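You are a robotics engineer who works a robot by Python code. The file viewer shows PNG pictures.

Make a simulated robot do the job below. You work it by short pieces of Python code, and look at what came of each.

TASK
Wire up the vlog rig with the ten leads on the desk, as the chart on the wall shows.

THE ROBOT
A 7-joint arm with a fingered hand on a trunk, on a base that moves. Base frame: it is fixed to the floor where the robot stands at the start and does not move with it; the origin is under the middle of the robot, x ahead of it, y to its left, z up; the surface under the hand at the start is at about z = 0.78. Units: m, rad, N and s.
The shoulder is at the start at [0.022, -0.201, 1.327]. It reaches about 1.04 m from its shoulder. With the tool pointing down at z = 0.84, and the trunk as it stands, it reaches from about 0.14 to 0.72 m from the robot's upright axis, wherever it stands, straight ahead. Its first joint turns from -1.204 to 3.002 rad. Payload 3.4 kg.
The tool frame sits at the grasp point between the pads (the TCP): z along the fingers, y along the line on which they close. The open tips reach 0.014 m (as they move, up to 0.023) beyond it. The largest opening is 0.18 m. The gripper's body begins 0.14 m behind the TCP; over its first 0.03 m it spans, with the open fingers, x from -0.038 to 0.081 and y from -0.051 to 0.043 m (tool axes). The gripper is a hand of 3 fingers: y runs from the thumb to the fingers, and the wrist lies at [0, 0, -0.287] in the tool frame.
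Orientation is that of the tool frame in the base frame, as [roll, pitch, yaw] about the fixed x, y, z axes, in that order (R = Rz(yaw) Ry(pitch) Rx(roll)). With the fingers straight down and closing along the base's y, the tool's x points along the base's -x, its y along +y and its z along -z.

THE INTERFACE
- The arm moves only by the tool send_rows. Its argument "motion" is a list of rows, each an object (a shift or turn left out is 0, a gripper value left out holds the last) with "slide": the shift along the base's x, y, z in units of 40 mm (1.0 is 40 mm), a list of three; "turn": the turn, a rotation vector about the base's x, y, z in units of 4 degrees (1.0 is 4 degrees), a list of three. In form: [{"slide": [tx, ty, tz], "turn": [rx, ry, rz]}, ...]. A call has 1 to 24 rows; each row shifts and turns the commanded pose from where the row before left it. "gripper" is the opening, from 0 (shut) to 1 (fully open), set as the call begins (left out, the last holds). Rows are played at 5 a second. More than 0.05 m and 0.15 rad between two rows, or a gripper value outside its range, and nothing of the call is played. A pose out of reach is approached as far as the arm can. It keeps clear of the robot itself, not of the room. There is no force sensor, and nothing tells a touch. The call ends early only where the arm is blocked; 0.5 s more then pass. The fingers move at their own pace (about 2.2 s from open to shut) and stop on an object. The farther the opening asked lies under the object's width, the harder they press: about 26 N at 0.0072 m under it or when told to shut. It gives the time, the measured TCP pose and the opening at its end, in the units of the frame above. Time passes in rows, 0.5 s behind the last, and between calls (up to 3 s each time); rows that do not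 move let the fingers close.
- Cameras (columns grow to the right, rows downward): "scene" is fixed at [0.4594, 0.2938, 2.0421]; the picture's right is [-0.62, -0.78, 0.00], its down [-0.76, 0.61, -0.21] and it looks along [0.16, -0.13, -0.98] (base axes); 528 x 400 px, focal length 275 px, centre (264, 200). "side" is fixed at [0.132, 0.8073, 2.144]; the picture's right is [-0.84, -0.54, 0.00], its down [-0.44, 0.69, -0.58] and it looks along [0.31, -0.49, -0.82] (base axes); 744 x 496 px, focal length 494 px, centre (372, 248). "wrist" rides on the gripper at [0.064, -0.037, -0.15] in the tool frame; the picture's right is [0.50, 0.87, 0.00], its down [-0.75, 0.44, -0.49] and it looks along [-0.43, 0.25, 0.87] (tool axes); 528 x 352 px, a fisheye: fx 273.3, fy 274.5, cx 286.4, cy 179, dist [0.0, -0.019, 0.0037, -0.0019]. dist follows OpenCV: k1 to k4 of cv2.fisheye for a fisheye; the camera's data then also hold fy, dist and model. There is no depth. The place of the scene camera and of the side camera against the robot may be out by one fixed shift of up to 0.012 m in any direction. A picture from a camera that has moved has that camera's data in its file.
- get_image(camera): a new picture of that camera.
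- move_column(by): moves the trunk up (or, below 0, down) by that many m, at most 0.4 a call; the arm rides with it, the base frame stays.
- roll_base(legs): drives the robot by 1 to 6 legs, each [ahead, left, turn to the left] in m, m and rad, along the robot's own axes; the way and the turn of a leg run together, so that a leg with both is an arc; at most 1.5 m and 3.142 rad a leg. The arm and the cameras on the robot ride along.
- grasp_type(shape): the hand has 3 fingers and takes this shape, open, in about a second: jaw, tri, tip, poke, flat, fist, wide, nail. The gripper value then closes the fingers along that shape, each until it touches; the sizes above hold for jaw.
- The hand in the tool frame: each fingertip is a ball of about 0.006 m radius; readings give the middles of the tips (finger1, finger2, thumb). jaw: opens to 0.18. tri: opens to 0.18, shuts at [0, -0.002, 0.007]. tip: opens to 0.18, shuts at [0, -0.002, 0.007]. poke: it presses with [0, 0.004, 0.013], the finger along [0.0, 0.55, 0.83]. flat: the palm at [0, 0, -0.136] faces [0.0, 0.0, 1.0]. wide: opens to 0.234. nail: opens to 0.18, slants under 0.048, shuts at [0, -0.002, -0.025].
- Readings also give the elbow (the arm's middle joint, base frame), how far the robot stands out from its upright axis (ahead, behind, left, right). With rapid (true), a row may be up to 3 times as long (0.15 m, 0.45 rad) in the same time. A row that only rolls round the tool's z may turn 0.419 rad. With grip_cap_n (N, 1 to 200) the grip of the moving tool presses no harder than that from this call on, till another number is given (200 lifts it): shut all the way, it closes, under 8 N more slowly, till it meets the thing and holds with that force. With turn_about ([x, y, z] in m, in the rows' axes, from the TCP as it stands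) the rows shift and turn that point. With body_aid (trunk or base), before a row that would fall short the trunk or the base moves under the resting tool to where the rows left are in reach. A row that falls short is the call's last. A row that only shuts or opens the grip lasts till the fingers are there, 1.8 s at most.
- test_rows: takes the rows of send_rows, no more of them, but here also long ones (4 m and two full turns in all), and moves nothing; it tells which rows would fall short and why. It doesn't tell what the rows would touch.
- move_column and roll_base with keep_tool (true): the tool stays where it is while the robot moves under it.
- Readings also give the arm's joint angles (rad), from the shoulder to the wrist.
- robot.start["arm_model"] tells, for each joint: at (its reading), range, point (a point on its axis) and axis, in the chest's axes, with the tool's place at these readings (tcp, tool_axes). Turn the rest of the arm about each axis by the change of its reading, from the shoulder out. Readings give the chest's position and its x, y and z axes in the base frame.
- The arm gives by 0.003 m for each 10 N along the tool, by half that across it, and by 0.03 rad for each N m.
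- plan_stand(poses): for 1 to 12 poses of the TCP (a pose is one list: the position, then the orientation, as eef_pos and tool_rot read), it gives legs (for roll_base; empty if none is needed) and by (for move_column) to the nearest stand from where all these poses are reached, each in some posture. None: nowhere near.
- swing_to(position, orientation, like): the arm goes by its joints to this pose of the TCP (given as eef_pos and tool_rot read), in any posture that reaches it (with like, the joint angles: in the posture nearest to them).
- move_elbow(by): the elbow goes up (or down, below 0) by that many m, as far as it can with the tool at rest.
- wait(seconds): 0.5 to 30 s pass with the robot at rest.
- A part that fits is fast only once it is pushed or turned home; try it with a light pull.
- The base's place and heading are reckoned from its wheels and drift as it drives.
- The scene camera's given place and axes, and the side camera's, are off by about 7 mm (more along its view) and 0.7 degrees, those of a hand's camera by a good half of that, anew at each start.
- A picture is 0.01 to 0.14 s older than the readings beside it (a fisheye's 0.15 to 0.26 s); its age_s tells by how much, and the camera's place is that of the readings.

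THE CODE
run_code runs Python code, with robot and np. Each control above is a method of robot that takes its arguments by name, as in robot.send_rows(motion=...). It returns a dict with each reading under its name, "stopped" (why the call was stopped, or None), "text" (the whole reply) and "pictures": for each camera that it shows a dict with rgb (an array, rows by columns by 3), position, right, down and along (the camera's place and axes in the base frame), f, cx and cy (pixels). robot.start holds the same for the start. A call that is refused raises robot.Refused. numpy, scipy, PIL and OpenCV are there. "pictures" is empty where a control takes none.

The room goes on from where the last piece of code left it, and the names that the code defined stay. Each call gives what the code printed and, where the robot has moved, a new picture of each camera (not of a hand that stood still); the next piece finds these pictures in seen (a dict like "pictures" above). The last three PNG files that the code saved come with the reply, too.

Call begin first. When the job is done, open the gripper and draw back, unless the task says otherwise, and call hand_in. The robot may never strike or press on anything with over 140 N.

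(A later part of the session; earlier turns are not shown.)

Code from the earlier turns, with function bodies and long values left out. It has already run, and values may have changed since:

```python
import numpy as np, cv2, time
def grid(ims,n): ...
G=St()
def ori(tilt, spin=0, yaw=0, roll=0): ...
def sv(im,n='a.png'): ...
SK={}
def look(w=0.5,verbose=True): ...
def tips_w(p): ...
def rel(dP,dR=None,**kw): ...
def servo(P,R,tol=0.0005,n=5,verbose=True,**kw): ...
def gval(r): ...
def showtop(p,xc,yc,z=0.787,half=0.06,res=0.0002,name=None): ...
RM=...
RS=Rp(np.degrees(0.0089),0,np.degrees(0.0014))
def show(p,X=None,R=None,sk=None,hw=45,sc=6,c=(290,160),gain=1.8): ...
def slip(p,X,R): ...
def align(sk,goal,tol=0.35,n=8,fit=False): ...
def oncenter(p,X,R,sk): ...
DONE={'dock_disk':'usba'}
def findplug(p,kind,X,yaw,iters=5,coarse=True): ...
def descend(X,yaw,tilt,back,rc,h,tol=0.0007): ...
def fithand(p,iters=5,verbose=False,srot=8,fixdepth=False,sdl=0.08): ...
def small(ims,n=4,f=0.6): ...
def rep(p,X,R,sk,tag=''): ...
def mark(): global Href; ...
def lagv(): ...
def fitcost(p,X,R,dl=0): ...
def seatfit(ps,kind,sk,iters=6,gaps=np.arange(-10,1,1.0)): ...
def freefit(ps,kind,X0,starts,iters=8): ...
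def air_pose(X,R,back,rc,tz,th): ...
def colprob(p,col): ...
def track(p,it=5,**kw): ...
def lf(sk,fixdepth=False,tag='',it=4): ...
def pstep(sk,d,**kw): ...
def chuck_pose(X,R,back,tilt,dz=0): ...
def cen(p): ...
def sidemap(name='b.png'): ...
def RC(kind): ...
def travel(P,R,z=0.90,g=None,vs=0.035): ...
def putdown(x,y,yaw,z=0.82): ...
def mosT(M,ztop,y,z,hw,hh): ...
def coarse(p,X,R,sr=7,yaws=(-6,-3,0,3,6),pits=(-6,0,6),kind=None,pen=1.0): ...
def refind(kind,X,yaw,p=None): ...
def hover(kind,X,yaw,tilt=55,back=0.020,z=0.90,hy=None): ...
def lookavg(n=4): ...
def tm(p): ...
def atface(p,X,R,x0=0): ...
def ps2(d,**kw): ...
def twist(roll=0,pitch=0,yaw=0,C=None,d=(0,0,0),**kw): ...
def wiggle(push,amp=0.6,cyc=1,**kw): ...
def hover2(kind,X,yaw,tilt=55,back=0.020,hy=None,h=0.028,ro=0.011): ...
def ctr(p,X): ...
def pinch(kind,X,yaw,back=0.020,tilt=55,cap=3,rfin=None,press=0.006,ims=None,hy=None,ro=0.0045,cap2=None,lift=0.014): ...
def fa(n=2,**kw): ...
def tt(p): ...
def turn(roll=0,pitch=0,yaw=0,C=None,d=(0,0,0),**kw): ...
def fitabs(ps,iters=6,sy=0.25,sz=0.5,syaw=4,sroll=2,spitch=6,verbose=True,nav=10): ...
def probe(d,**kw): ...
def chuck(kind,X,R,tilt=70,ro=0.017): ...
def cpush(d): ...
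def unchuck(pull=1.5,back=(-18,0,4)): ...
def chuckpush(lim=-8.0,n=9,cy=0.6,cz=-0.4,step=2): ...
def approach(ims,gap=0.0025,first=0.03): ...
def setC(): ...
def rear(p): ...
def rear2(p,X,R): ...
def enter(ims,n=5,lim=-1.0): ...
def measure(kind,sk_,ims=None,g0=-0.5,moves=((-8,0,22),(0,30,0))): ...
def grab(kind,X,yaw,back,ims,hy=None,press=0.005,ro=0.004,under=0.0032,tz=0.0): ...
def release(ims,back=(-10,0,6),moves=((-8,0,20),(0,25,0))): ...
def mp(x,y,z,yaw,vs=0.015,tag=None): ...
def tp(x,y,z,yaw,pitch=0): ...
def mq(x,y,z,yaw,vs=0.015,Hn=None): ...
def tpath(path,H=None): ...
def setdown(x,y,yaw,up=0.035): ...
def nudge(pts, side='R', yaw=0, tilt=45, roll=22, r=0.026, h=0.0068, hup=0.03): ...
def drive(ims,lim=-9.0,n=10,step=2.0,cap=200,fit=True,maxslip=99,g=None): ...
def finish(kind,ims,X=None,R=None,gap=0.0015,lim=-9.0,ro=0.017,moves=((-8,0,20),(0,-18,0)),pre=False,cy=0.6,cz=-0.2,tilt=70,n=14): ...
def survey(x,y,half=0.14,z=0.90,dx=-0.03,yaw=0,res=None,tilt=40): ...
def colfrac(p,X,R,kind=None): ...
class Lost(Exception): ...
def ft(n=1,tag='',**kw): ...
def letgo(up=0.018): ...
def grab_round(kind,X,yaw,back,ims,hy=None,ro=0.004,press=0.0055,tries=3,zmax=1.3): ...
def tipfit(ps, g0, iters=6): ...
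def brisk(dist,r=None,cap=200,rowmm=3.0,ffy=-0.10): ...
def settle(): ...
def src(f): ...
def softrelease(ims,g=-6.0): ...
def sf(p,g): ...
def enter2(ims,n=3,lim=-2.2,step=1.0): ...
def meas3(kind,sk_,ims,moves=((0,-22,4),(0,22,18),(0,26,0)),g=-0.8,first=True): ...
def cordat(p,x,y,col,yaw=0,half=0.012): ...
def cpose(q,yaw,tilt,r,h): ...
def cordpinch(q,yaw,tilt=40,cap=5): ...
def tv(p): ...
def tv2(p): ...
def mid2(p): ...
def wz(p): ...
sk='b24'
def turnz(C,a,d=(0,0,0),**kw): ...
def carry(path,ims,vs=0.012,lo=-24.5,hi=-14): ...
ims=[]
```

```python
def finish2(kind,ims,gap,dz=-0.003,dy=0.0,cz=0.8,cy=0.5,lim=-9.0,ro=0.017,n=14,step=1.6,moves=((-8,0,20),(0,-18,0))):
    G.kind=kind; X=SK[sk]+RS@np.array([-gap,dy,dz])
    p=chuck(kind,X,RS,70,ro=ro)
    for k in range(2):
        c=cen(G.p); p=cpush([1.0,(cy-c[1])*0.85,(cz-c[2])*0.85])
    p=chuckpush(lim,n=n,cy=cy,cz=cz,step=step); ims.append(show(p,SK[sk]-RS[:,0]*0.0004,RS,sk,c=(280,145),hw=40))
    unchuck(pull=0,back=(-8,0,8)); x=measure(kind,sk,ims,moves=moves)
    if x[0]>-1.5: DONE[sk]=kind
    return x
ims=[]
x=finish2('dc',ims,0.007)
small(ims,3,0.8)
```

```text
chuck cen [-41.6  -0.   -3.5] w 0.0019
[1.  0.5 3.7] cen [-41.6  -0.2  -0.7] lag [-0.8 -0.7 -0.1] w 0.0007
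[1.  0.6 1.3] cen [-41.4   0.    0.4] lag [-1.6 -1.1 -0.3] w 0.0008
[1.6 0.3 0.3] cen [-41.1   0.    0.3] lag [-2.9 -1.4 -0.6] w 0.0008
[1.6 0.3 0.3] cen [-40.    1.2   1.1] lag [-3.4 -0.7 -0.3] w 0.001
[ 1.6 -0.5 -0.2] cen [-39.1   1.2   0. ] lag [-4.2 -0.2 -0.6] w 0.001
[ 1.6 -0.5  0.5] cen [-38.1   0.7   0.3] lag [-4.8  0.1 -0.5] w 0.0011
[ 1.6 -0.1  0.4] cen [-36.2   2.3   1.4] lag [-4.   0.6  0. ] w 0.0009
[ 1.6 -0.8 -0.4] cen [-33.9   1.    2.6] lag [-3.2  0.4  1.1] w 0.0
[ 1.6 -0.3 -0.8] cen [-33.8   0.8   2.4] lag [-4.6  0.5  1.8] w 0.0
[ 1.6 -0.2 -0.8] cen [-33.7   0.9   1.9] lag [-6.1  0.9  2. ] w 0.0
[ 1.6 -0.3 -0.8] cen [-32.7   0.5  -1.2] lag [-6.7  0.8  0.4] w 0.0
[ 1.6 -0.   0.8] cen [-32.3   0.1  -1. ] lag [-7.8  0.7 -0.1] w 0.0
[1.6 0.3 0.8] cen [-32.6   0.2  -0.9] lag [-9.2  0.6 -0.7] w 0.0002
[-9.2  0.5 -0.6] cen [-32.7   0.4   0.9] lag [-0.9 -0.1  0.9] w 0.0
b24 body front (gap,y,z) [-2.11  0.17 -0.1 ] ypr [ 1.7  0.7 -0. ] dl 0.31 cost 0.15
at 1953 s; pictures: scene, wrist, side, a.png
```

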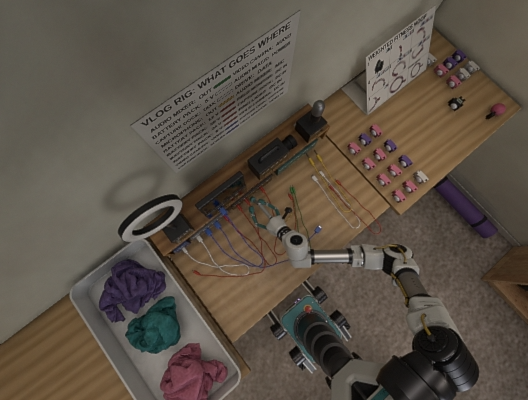

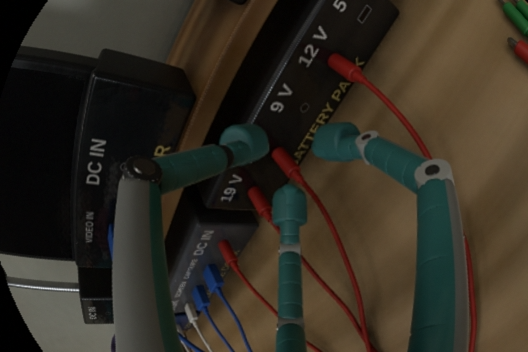

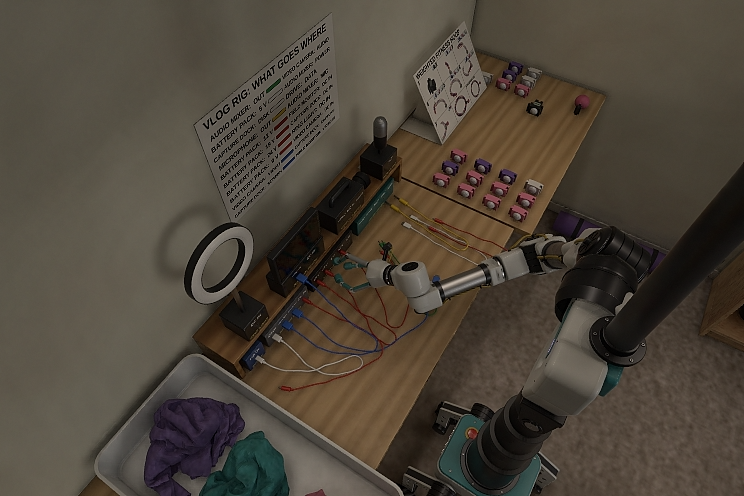

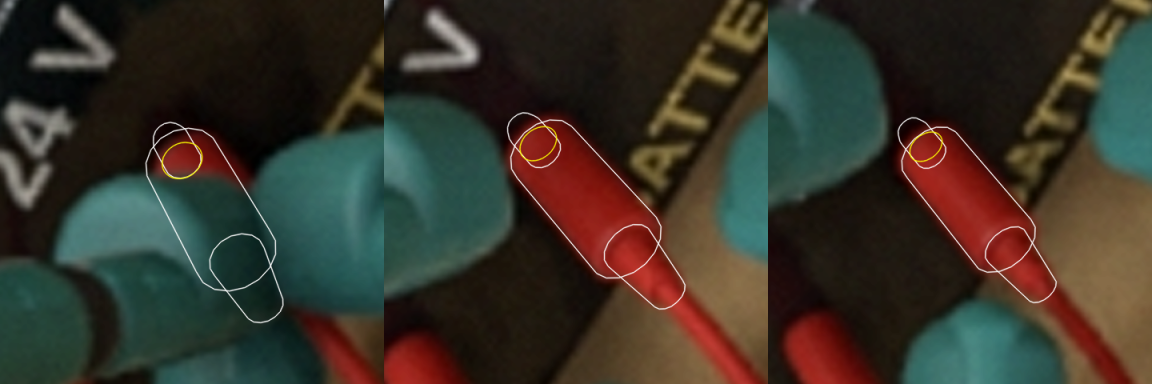

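```python
ims=[]
Lb=RM['dc']['Lb']*1e-3; Xc=SK[sk]-RS[:,0]*0.0021
P,Rt=chuck_pose(Xc,RS,Lb+0.0085,70,0.0); p=G.p
rel(P+[-0.006,0,0.018]-p['Pt'],Rt@p['Rt'].T,vs=0.012,vr=0.06,gripper=gval(0.019),grip_cap_n=200); p=look(0.5,False)
rel(P-p['Pt'],Rt@p['Rt'].T,vs=0.008,gripper=gval(0.017)); p=servo(P,Rt,0.0008,3,False)
def sf(p,g):
    x,(m_,X,R)=seatfit([p],G.kind,sk,6,gaps=[g]); ims.append(show(p,SK[sk]-RS[:,0]*0.0004,RS,sk,c=ctr(p,SK[sk]-RS[:,0]*0.012),hw=32,gain=2.5)); return x
sf(p,-2)
rel([0,0,0],gripper=gval(0.0085),grip_cap_n=3,hold=5); p=look(0.5,False); mark(); print(np.round(cen(p),1),G.r['width']); sf(p,-2)
for k in range(7):
    c=cen(G.p); p=cpush([0.9,(0.5-c[1])*0.5,(0.6-c[2])*0.5]); sf(p,-1)
    if lagv()[0]<-2.5: break
small(ims,5,0.8)
```

```text
b24 body front (gap,y,z) [-2.36 -0.   -0.09] ypr [ 2.   1.1 -0. ] dl 0.34 cost 0.18
[-36.3   0.8   0.2] 0.0047
b24 body front (gap,y,z) [-1.61  0.   -0.02] ypr [1.7 0.6 0. ] dl 0.18 cost 0.12
[ 0.9 -0.2  0.2] cen [-35.8   0.7  -0.1] lag [ 0.1  0.  -0.1] w 0.0058
b24 body front (gap,y,z) [-1.95  0.    0.  ] ypr [ 1.7 -0.   0. ] dl 0.25 cost 0.12
[ 0.9 -0.1  0.4] cen [-35.5   1.4  -0.3] lag [-0.5  0.5 -1. ] w 0.0053
b24 body front (gap,y,z) [-2.26 -0.06  0.03] ypr [ 2.4 -0.9 -0. ] dl 0.27 cost 0.12
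[ 0.9 -0.5  0.5] cen [-34.2   1.1   0.8] lag [-0.1  0.9 -0.1] w 0.0046
b24 body front (gap,y,z) [-1.65  0.01  0.02] ypr [ 1.8 -0.2  0. ] dl 0.25 cost 0.14
[ 0.9 -0.3 -0.1] cen [-34.    0.7   1.5] lag [-1.1  0.8  0.1] w 0.005
b24 body front (gap,y,z) [-1.42 -0.03 -0.03] ypr [ 1.4 -0.5  0. ] dl 0.21 cost 0.17
[ 0.9 -0.1 -0.5] cen [-33.4  -0.1   0.9] lag [-1.4  0.3  0.3] w 0.0058
b24 body front (gap,y,z) [-1.23 -0.09 -0.07] ypr [ 1.9 -2.5 -0. ] dl 0.2 cost 0.15
[ 0.9  0.3 -0.1] cen [-33.    1.   -1.1] lag [-1.6  0.4 -0.9] w 0.0056
b24 body front (gap,y,z) [-2.08 -0.09 -0.03] ypr [ 2.  -0.8 -0. ] dl 0.29 cost 0.12
[ 0.9 -0.2  0.8] cen [-32.8   0.7   0.6] lag [-1.7  0.7 -0.7] w 0.0054
b24 body front (gap,y,z) [-1.27 -0.14 -0.14] ypr [ 2.4 -3.   0. ] dl 0.09 cost 0.13
at 1969 s; pictures: scene, wrist, side, a.png
```

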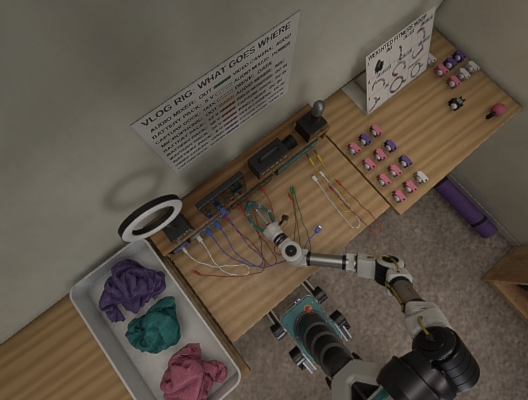

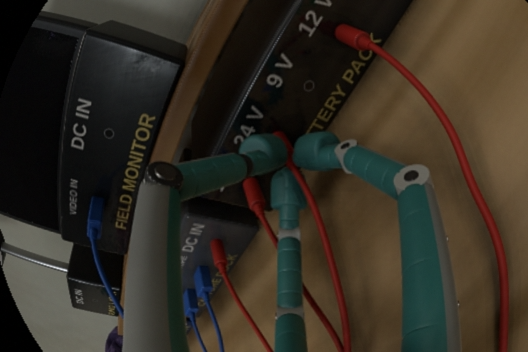

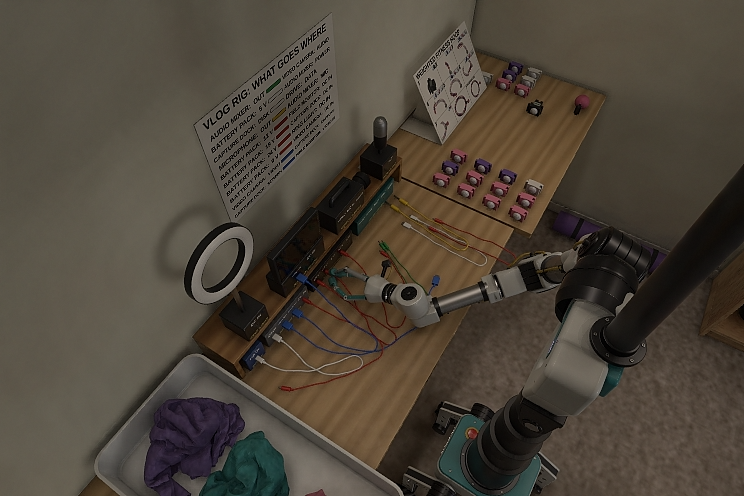

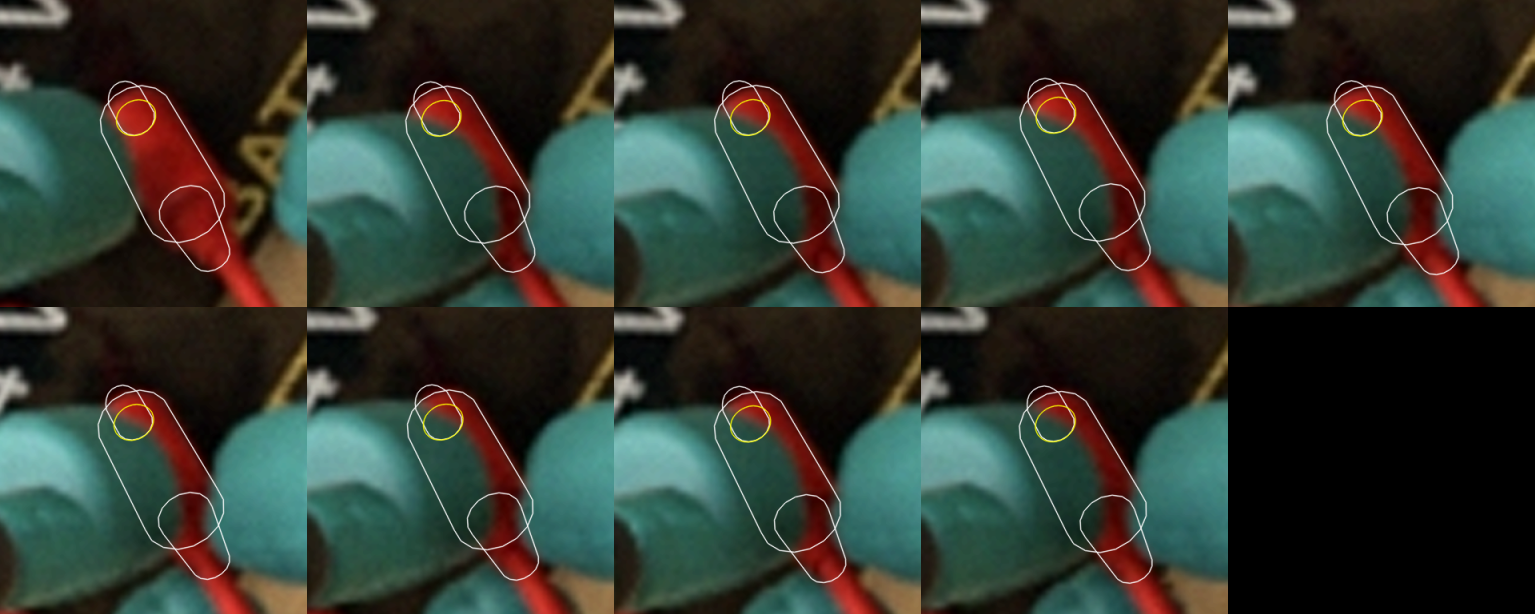

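```python
ims=[]
rel([0,0,0],gripper=gval(0.0075),grip_cap_n=12,hold=1); look(0.5,False)
for k in range(7):
    c=cen(G.p); p=cpush([1.3,(0.5-c[1])*0.5,(0.6-c[2])*0.5]); sf(p,-1)
    if lagv()[0]<-6.5: break
l=lagv(); p=cpush([l[0]+2.0,l[1]*0.7,l[2]*0.7]); sf(p,-1)
rel([0,0,0],gripper=gval(0.0125),grip_cap_n=2,hold=3); p=look(0.5,False); sf(p,-1)
rel(RS@np.array([-8,0,0])*1e-3,vs=0.003,gripper=gval(0.02),grip_cap_n=200); p=look(0.5,False); sf(p,-1)
small(ims,5,0.8)
```

```text
[ 1.3  0.  -0.3] cen [-32.4   1.1   0.6] lag [-2.3  1.3  0.9] w 0.0
b24 body front (gap,y,z) [-3.17 -0.2  -0.04] ypr [ 3.9  1.7 -0. ] dl 0.25 cost 0.14
[ 1.3 -0.3  0. ] cen [-32.6   1.2   0.9] lag [-3.5  1.6  0.9] w 0.0
b24 body front (gap,y,z) [-2.69 -0.16 -0.18] ypr [ 3.3  2.8 -0. ] dl 0.17 cost 0.14
[ 1.3 -0.3 -0.1] cen [-33.    0.9   0.5] lag [-4.5  1.9  1.1] w 0.0
b24 body front (gap,y,z) [-2.43 -0.15 -0.21] ypr [ 2.4  4.1 -0. ] dl 0.15 cost 0.18
[ 1.3 -0.2  0. ] cen [-32.7   0.8   0.5] lag [-5.5  2.   1.1] w 0.0
b24 body front (gap,y,z) [-2.35 -0.18 -0.23] ypr [ 0.7  6.8 -0. ] dl 0.16 cost 0.17
[ 1.3 -0.1  0. ] cen [-32.6   0.8   0.6] lag [-6.8  2.1  1.1] w 0.0
b24 body front (gap,y,z) [-2.68 -0.21 -0.1 ] ypr [ 0.2  6.2 -0. ] dl 0.2 cost 0.21
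[-4.8  1.5  0.8] cen [-32.9   0.8   1. ] lag [-2.3  0.7  0.8] w 0.0
b24 body front (gap,y,z) [-2.57 -0.21 -0.15] ypr [ 3.6  3.3 -0. ] dl 0.11 cost 0.19
b24 body front (gap,y,z) [-2.18 -0.19 -0.09] ypr [ 0.5  1.4 -0. ] dl 0.2 cost 0.17
b24 body front (gap,y,z) [-2.58  0.28 -0.03] ypr [ 3.3 -1.5 -0. ] dl 0.47 cost 0.22
at 1981 s; pictures: scene, wrist, side, a.png
```

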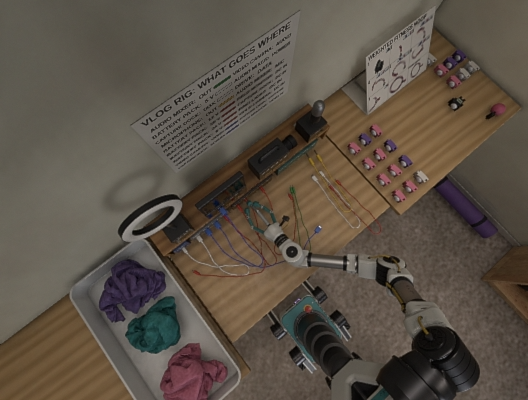

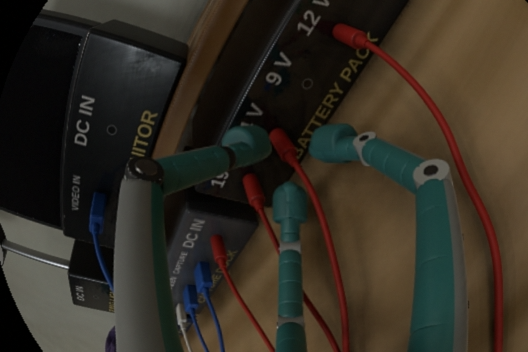

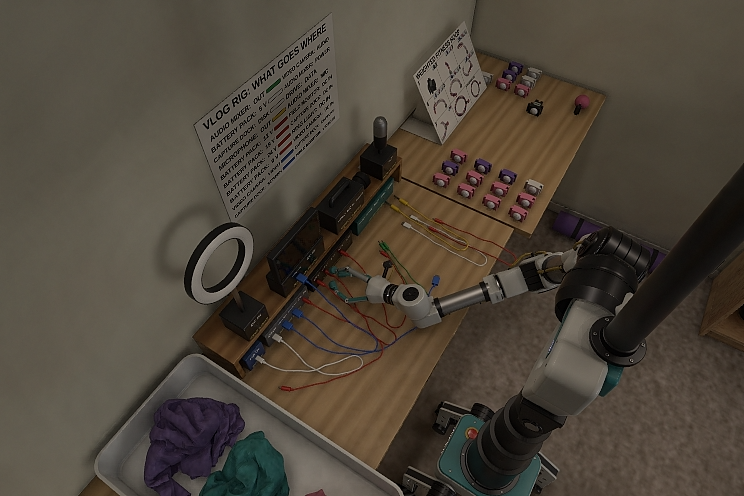

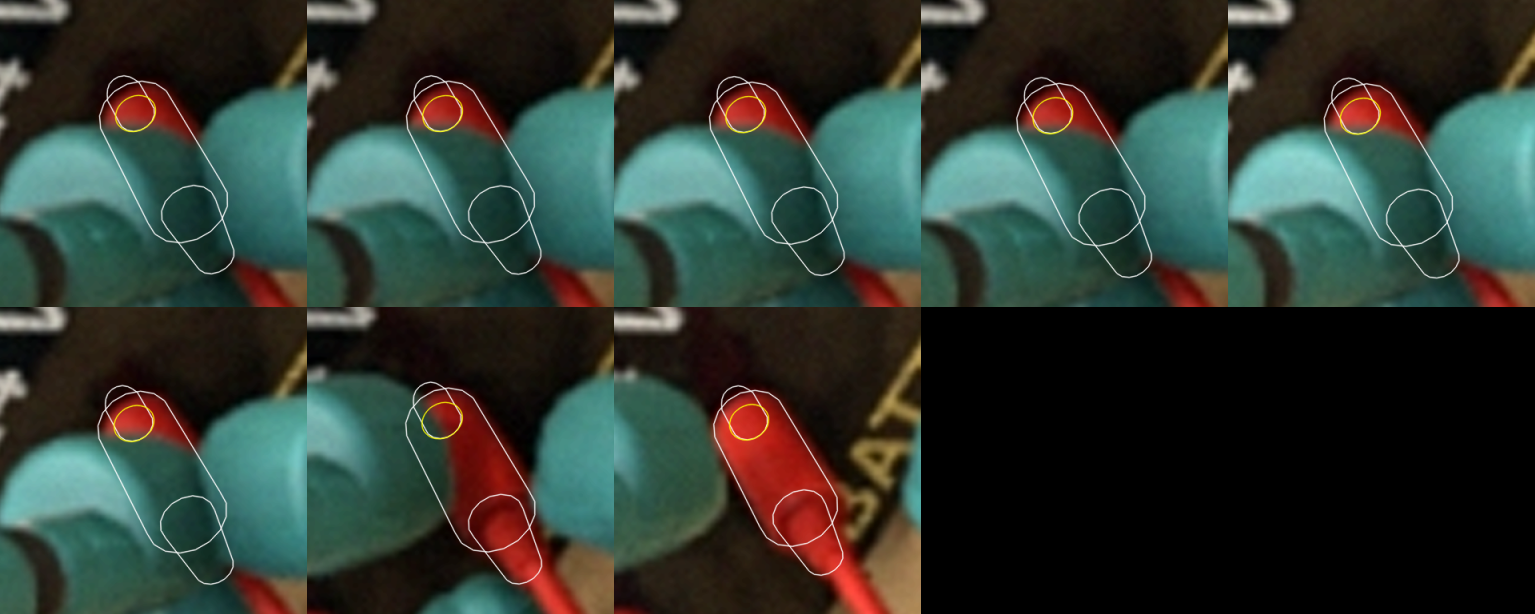

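```python
ims=[]
turn(pitch=-20,d=(-10,0,14),gripper=gval(0.04),vs=0.008,vr=0.05)
ps=[look(0.5,False)]
for d in ((0,-25,6),(0,25,16),(0,25,-4)): rel(RS@np.array(d)*1e-3,vs=0.015); ps.append(look(0.5,False))
for s_ in ('b24','b19','b12'):
    x,(m_,X,R)=seatfit(ps,'dc',s_,10,gaps=[-2,-1,0])
    for q in ps: ims.append(show(q,X,R,s_,c=ctr(q,X-RS[:,0]*0.012),hw=32,sc=6,gain=2.5))
sv(grid(ims,4))
```

```text
b24 body front (gap,y,z) [-1.88  0.08  0.23] ypr [ 0.4  1.9 -0. ] dl 0.13 cost 0.14
b19 body front (gap,y,z) [-0.85  0.37  0.43] ypr [ 0.8 -0.1 -0. ] dl 0.07 cost 0.12
b12 body front (gap,y,z) [-0.84  0.04  0.31] ypr [-1.9 -1.7  0. ] dl 0.18 cost 0.16
at 1987 s; pictures: scene, wrist, side, a.png
```

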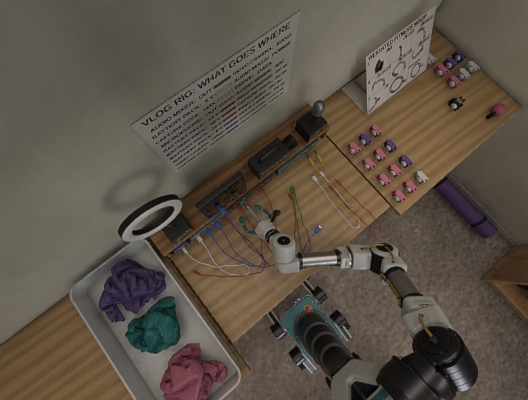

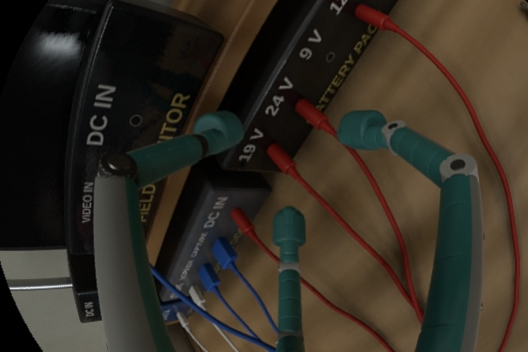

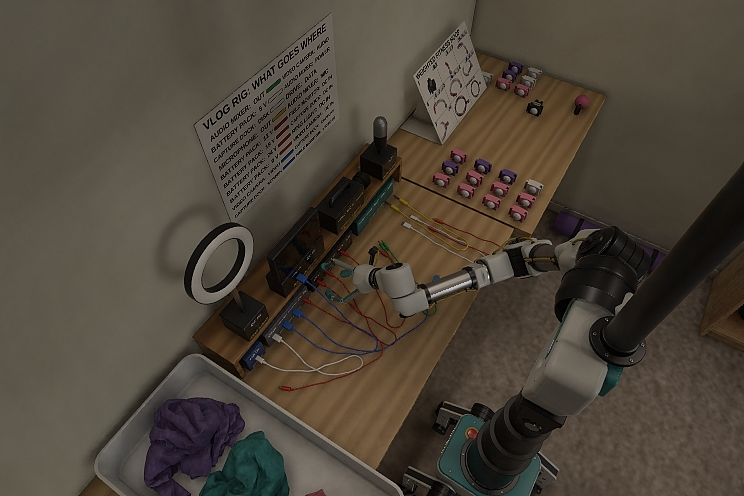

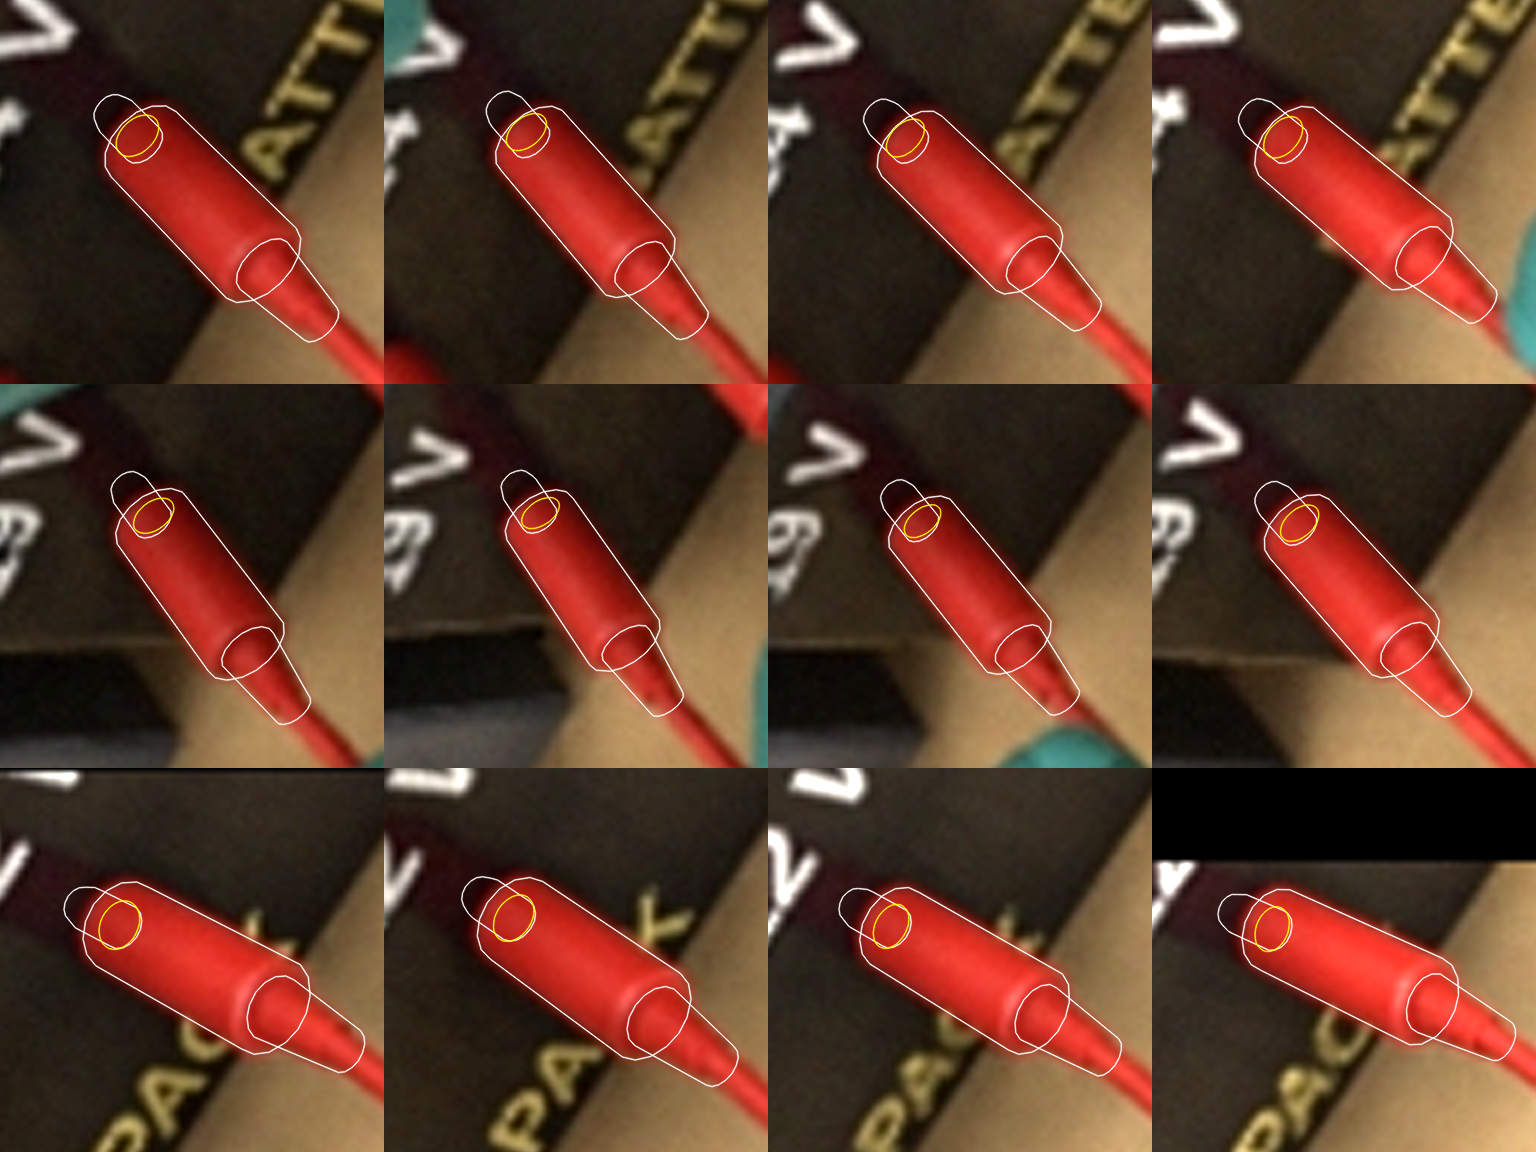

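```python
ims=[]
Xc=SK[sk]-RS[:,0]*0.0025
P,Rt=chuck_pose(Xc,RS,Lb+0.0075,70,0.0); p=G.p
rel(P+[-0.006,0,0.018]-p['Pt'],Rt@p['Rt'].T,vs=0.012,vr=0.06,gripper=gval(0.019),grip_cap_n=200); p=look(0.5,False)
p=chuck('dc',Xc+RS@np.array([0,-0.0003,0.0]),RS,70,ro=0.017); sf(p,-1); print(tt(p))
for k in range(9):
    c=cen(G.p); p=cpush([1.7,np.clip(0.7-c[1],-1,1)*0.6,np.clip(0.6-c[2],-1,1)*0.6]); sf(p,-1); print('     ',np.round((tips_w(p)-SK[sk])@RS*1e3,1).tolist())
    if lagv()[0]<-10.5: break
small(ims,5,0.8)
```

```text
chuck cen [-35.9   0.7  -1.2] w 0.0
b24 body front (gap,y,z) [-1.55 -0.01 -0.01] ypr [ 2.1  2.3 -0. ] dl 0.17 cost 0.15
[[6.5, 5.0, 7.2], [-7.5, 2.7, 8.2], [0.6, -5.2, 6.0]]
[ 1.7 -0.   0.6] cen [-35.5   0.7  -0.6] lag [-1.3  0.  -0. ] w 0.0004
b24 body front (gap,y,z) [-1.36 -0.   -0.05] ypr [1.5 3.4 0. ] dl 0.18 cost 0.16
      [[-36.9, -5.9, -4.5], [-35.1, 8.1, -2.7], [-34.5, 0.0, 5.5]]
[ 1.7 -0.   0.6] cen [-34.6   0.8  -0.3] lag [-2.5 -0.2  0.2] w 0.0005
b24 body front (gap,y,z) [-1.45  0.04  0.07] ypr [ 1.1  3.4 -0. ] dl 0.22 cost 0.15
      [[-36.4, -6.1, -3.7], [-34.6, 7.9, -1.9], [-32.8, 0.6, 4.9]]
[ 1.7 -0.1  0.5] cen [-34.7   1.7   0.5] lag [-3.6  1.   0.3] w 0.0009
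b24 body front (gap,y,z) [-1.34  0.08  0.13] ypr [ 0.6  2.4 -0. ] dl 0.18 cost 0.16
      [[-35.8, -5.0, -3.1], [-35.7, 8.8, -2.3], [-32.7, 1.5, 6.8]]
[ 1.7 -0.6  0.1] cen [-33.7   1.9   0.5] lag [-4.   1.7  0.1] w 0.0005
b24 body front (gap,y,z) [-1.37  0.05  0.16] ypr [ 0.5  3.6 -0. ] dl 0.2 cost 0.12
      [[-34.3, -3.6, -1.5], [-32.9, 7.8, 0.3], [-34.0, 1.5, 2.7]]
[ 1.7 -0.6  0.1] cen [-32.5   1.2   2. ] lag [-4.2  1.9  1.4] w 0.0001
b24 body front (gap,y,z) [-1.4   0.03  0.02] ypr [ 2.3  4.6 -0. ] dl 0.15 cost 0.13
      [[-32.7, -4.9, 1.0], [-32.3, 7.3, 1.2], [-32.6, 1.1, 4.0]]
[ 1.7 -0.3 -0.6] cen [-32.8   1.    1.9] lag [-5.8  2.   2. ] w 0.0001
b24 body front (gap,y,z) [-1.24  0.01  0.05] ypr [ 1.3  5.3 -0. ] dl 0.13 cost 0.14
      [[-32.6, -5.0, 1.1], [-32.2, 7.2, 1.2], [-33.5, 0.8, 3.4]]
[ 1.7 -0.2 -0.6] cen [-32.6   0.5   1.4] lag [-7.4  1.9  2.5] w 0.0001
b24 body front (gap,y,z) [-1.24 -0.05 -0.04] ypr [ 2.5  4.7 -0. ] dl 0.11 cost 0.16
      [[-32.4, -5.9, -0.2], [-32.1, 6.9, 1.1], [-33.4, 0.5, 3.3]]
[ 1.7  0.1 -0.5] cen [-32.4   0.5   1.4] lag [-8.9  1.8  3. ] w 0.0
b24 body front (gap,y,z) [-1.73 -0.12  0.02] ypr [ 1.9  3.5 -0. ] dl 0.2 cost 0.19
      [[-32.2, -5.9, -0.2], [-31.9, 6.9, 1.1], [-33.1, 0.5, 3.3]]
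[ 1.7  0.1 -0.5] cen [-32.3   0.8   1.2] lag [-10.5   2.    3.2] w 0.0005
b24 body front (gap,y,z) [-1.72 -0.05 -0.09] ypr [2.7 3.4 0. ] dl 0.15 cost 0.17
      [[-32.1, -5.6, -0.5], [-31.8, 7.2, 0.9], [-33.0, 0.8, 3.0]]
at 2006 s; pictures: scene, wrist, side, a.png
```

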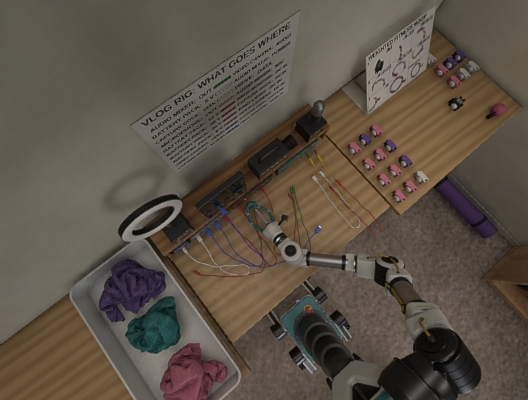

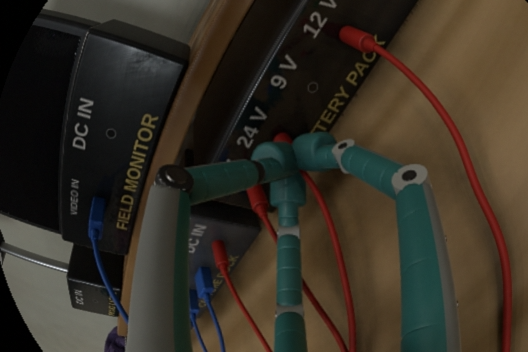

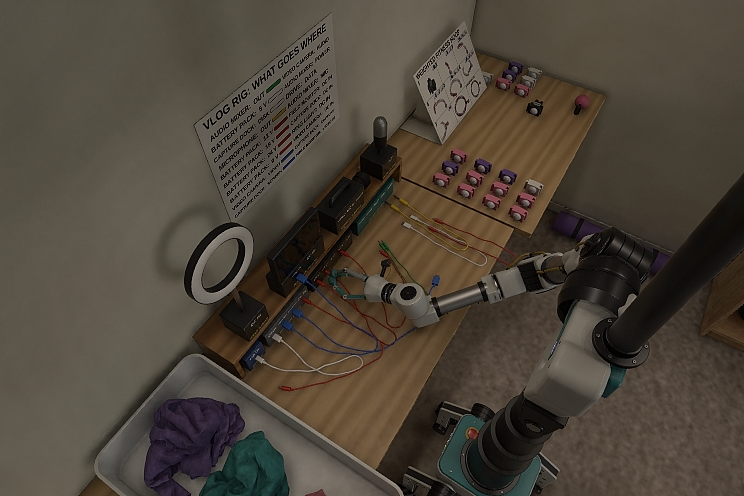

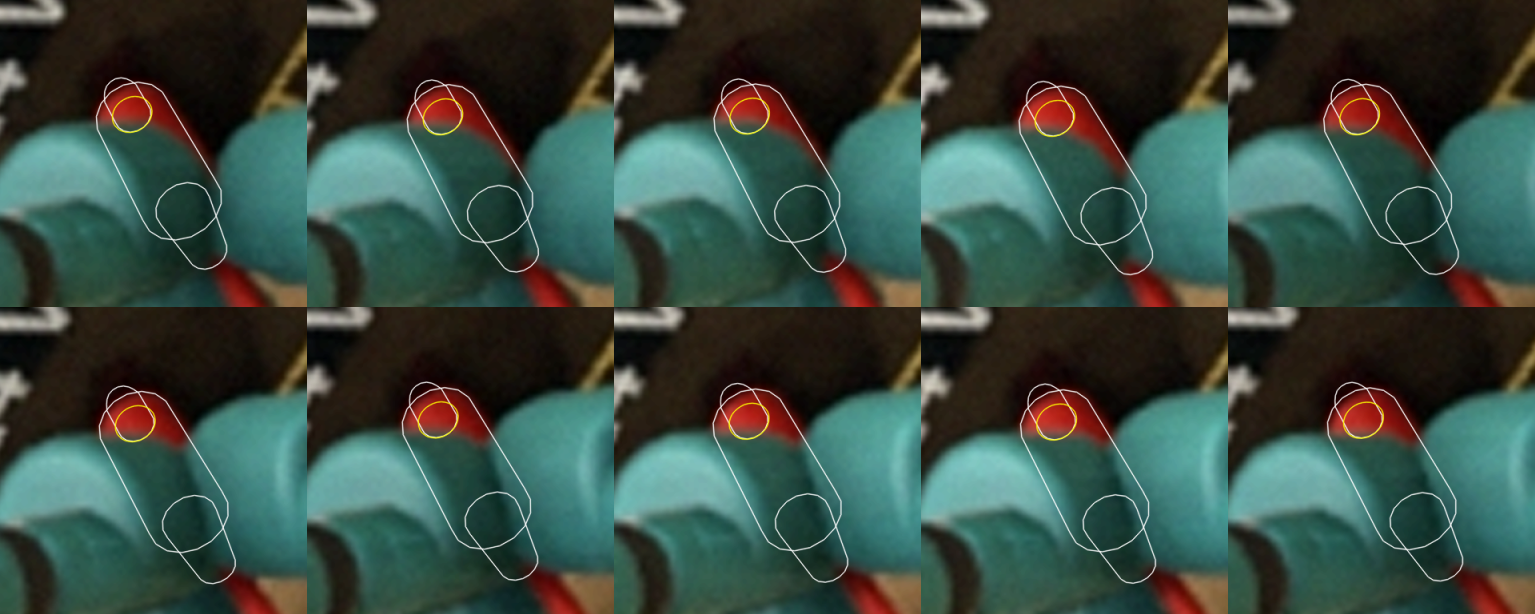

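```python
ims=[]
l=lagv(); p=cpush([-1.5,l[1]*0.8,l[2]*0.8]); sf(p,-1); print('     ',np.round((tips_w(p)-SK[sk])@RS*1e3,1).tolist())
l=lagv(); p=cpush([0,l[1]*0.8,l[2]*0.8+0.3]); sf(p,-1); print('     ',np.round((tips_w(p)-SK[sk])@RS*1e3,1).tolist())
for d in ((0,0,1.0),(0,1.0,-1.0),(0,-2.0,0),(0,1,0)):
    p=cpush(d); sf(p,-1); print('     ',np.round((tips_w(p)-SK[sk])@RS*1e3,1).tolist())
small(ims,6,0.7)
```

```text
[-1.5  1.6  2.6] cen [-32.5   0.8   1.4] lag [-9.   0.6  1.1] w 0.0004
b24 body front (gap,y,z) [-1.66  0.01 -0.03] ypr [ 2.9  4.1 -0. ] dl 0.15 cost 0.14
      [[-32.0, -5.3, -0.0], [-32.4, 6.6, 0.7], [-33.0, 1.1, 3.5]]
[0.  0.5 1.2] cen [-32.    0.8   1.9] lag [-8.9  0.3  0.5] w 0.0001
b24 body front (gap,y,z) [-1.59  0.02 -0.02] ypr [ 2.6  4.2 -0. ] dl 0.15 cost 0.15
      [[-31.8, -6.3, 0.4], [-32.3, 6.7, 1.3], [-31.8, 1.8, 4.0]]
[0. 0. 1.] cen [-32.    1.3   2.7] lag [-8.8  0.1  0.5] w 0.0001
b24 body front (gap,y,z) [-1.22  0.08  0.02] ypr [-1.3  5.1 -0. ] dl 0.19 cost 0.13
      [[-32.1, -4.4, 0.7], [-32.2, 6.6, 2.3], [-31.8, 1.7, 5.0]]
[ 0.  1. -1.] cen [-32.3   0.8   2.5] lag [-8.8 -0.7  1.4] w 0.0001
b24 body front (gap,y,z) [-1.55  0.04  0.09] ypr [ 2.2  4.8 -0. ] dl 0.2 cost 0.15
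      [[-33.0, -6.3, 0.5], [-32.2, 6.8, 2.1], [-31.8, 1.9, 4.9]]
[ 0. -2.  0.] cen [-32.    1.3   2.7] lag [-8.8  1.   1.3] w 0.0001
b24 body front (gap,y,z) [-1.44  0.05  0.03] ypr [3.8 3.5 0. ] dl 0.14 cost 0.13
      [[-32.0, -4.1, 1.1], [-32.2, 6.5, 2.1], [-31.8, 1.6, 4.8]]
[0 1 0] cen [-31.9   0.7   2.8] lag [-8.8  0.1  1.2] w 0.0001
b24 body front (gap,y,z) [-1.45  0.04  0.02] ypr [2.1 2.6 0. ] dl 0.17 cost 0.15
      [[-31.8, -6.1, 1.6], [-32.2, 6.6, 2.0], [-31.8, 1.7, 4.7]]
at 2012 s; pictures: scene, wrist, side, a.png
```

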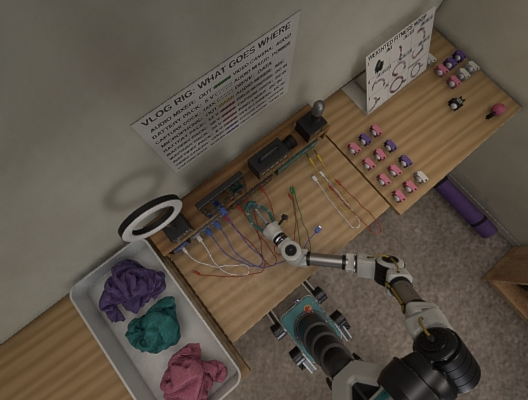

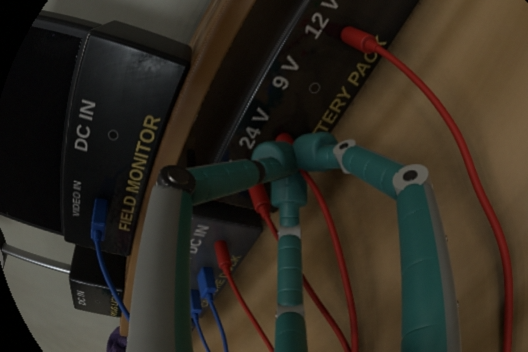

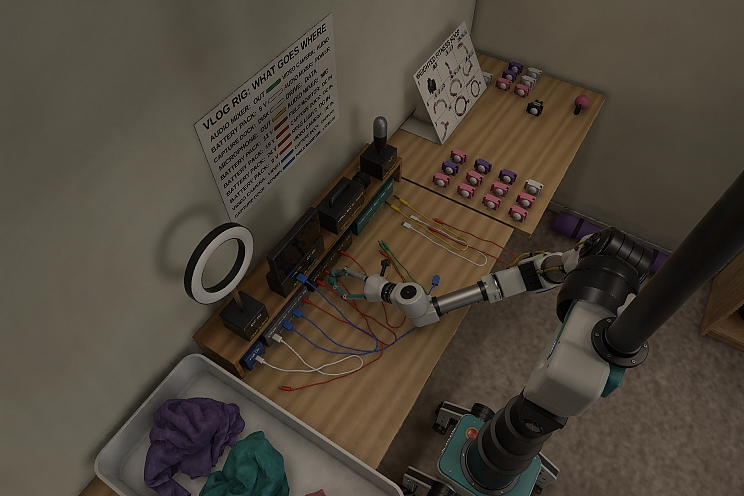

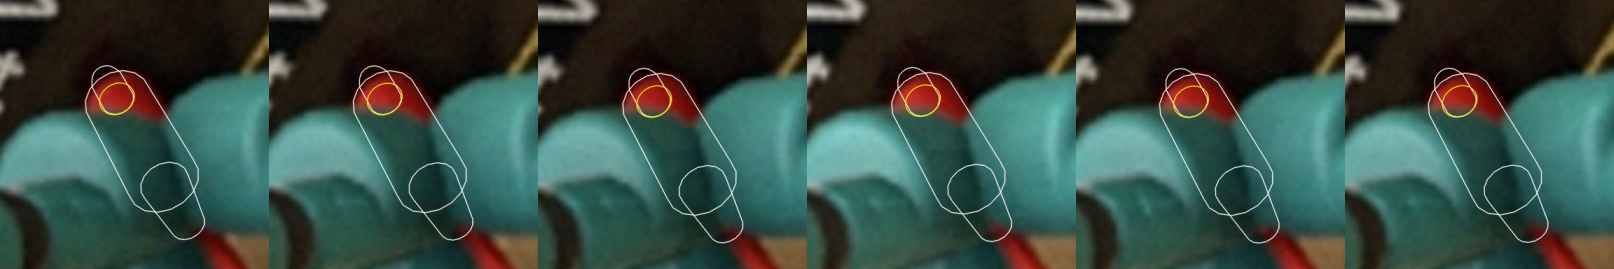

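```python
ims=[]
l=lagv(); p=cpush([l[0]+1.5,l[1]*0.8,l[2]*0.8])
rel([0,0,0],gripper=gval(0.0125),grip_cap_n=2,hold=3)
rel(RS@np.array([-6,0,0])*1e-3,vs=0.003,gripper=gval(0.02),grip_cap_n=200); p=look(0.5,False)
turn(pitch=-20,d=(-10,0,14),gripper=gval(0.04),vs=0.008,vr=0.05)
ps=[look(0.5,False)]
for d in ((0,-25,6),(0,25,16),(0,25,-4)): rel(RS@np.array(d)*1e-3,vs=0.015); ps.append(look(0.5,False))
for s_ in ('b24','b19','b12'):
    x,(m_,X,R)=seatfit(ps,'dc',s_,10,gaps=[-2,-1,0])
    for q in ps[1:3]: ims.append(show(q,X,R,s_,c=ctr(q,X-RS[:,0]*0.012),hw=32,sc=6,gain=2.5))
small(ims,6,0.75)
o=survey(0.54,0.50,half=0.12,z=0.92); sv(o,'b.png')
```

```text
[-7.3  0.1  0.9] cen [-32.5   1.    3.2] lag [-2.2 -0.3  0.9] w 0.0001
b24 body front (gap,y,z) [-1.11  0.27 -0.18] ypr [0.3 0.8 0. ] dl 0.19 cost 0.14
b19 body front (gap,y,z) [-0.83  0.28  0.6 ] ypr [ 0.3  0.9 -0. ] dl 0.03 cost 0.12
b12 body front (gap,y,z) [-0.72 -0.02  0.13] ypr [-2.  -1.8  0. ] dl 0.17 cost 0.16
nlm 3 elbow [0.2143, 0.1998, 1.0103]
at 2029 s; pictures: scene, wrist, side, a.png, b.png
```

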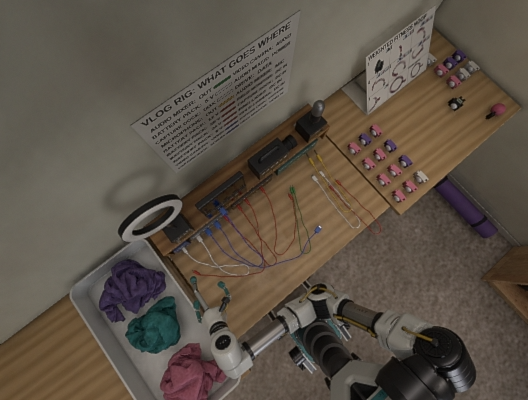

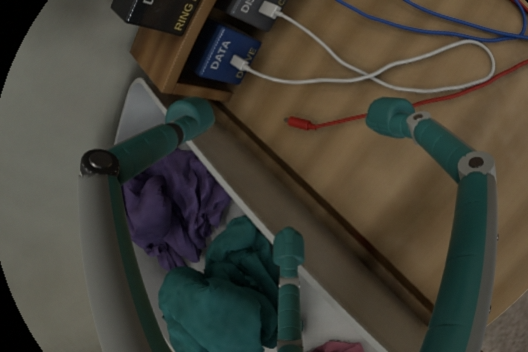

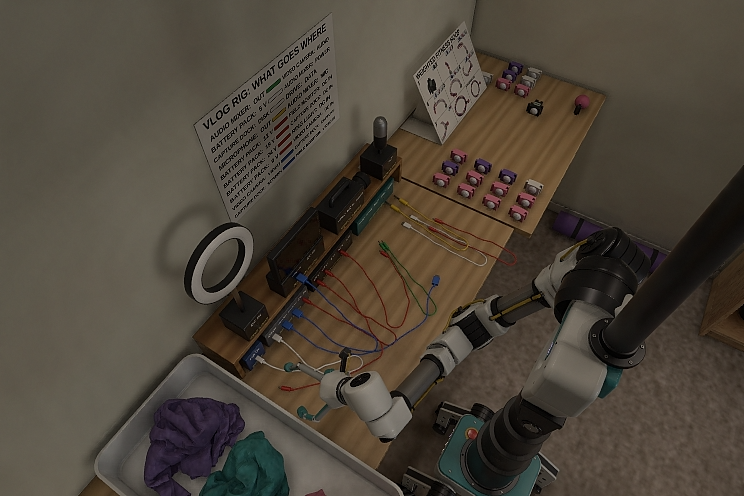

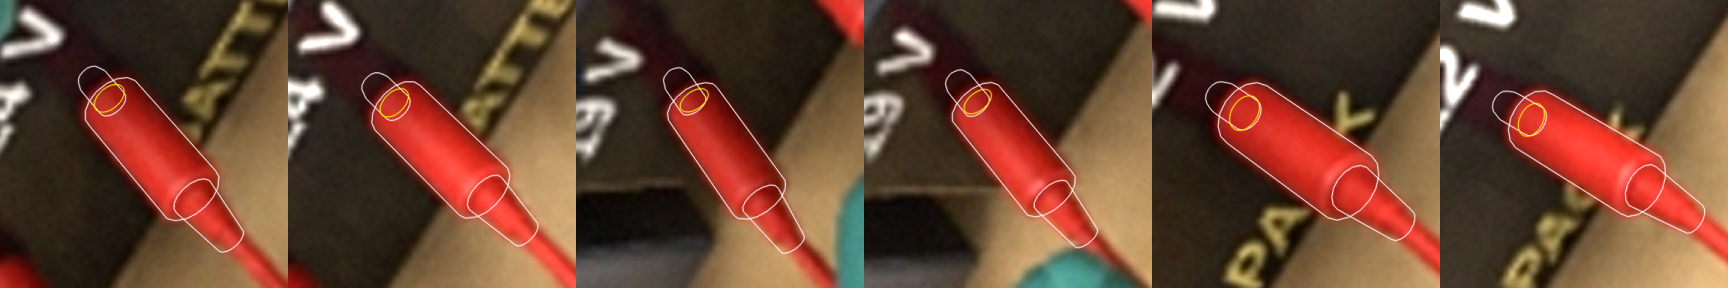

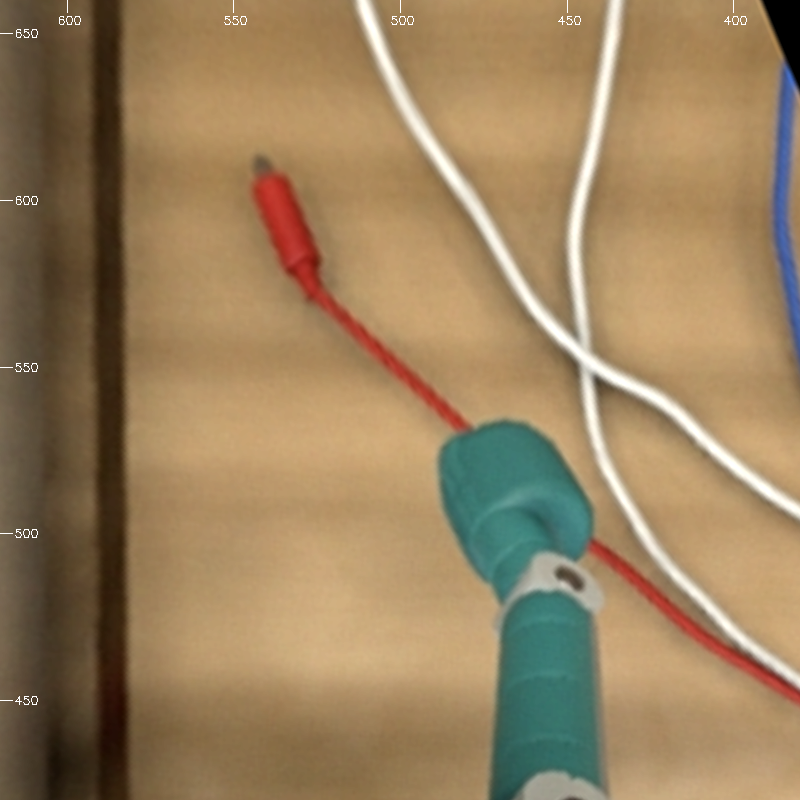

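```python
DONE['b24']='dc'
travel([0.50,0.44,0.90],ori(25,90,0),z=0.92,g=gval(0.07)); p=look(0.5,False)
showtop(p,0.48,0.33,z=0.784,half=0.15,res=0.0003,name='b.png')
```

```text
at 2031 s; pictures: scene, wrist, side, b.png
```

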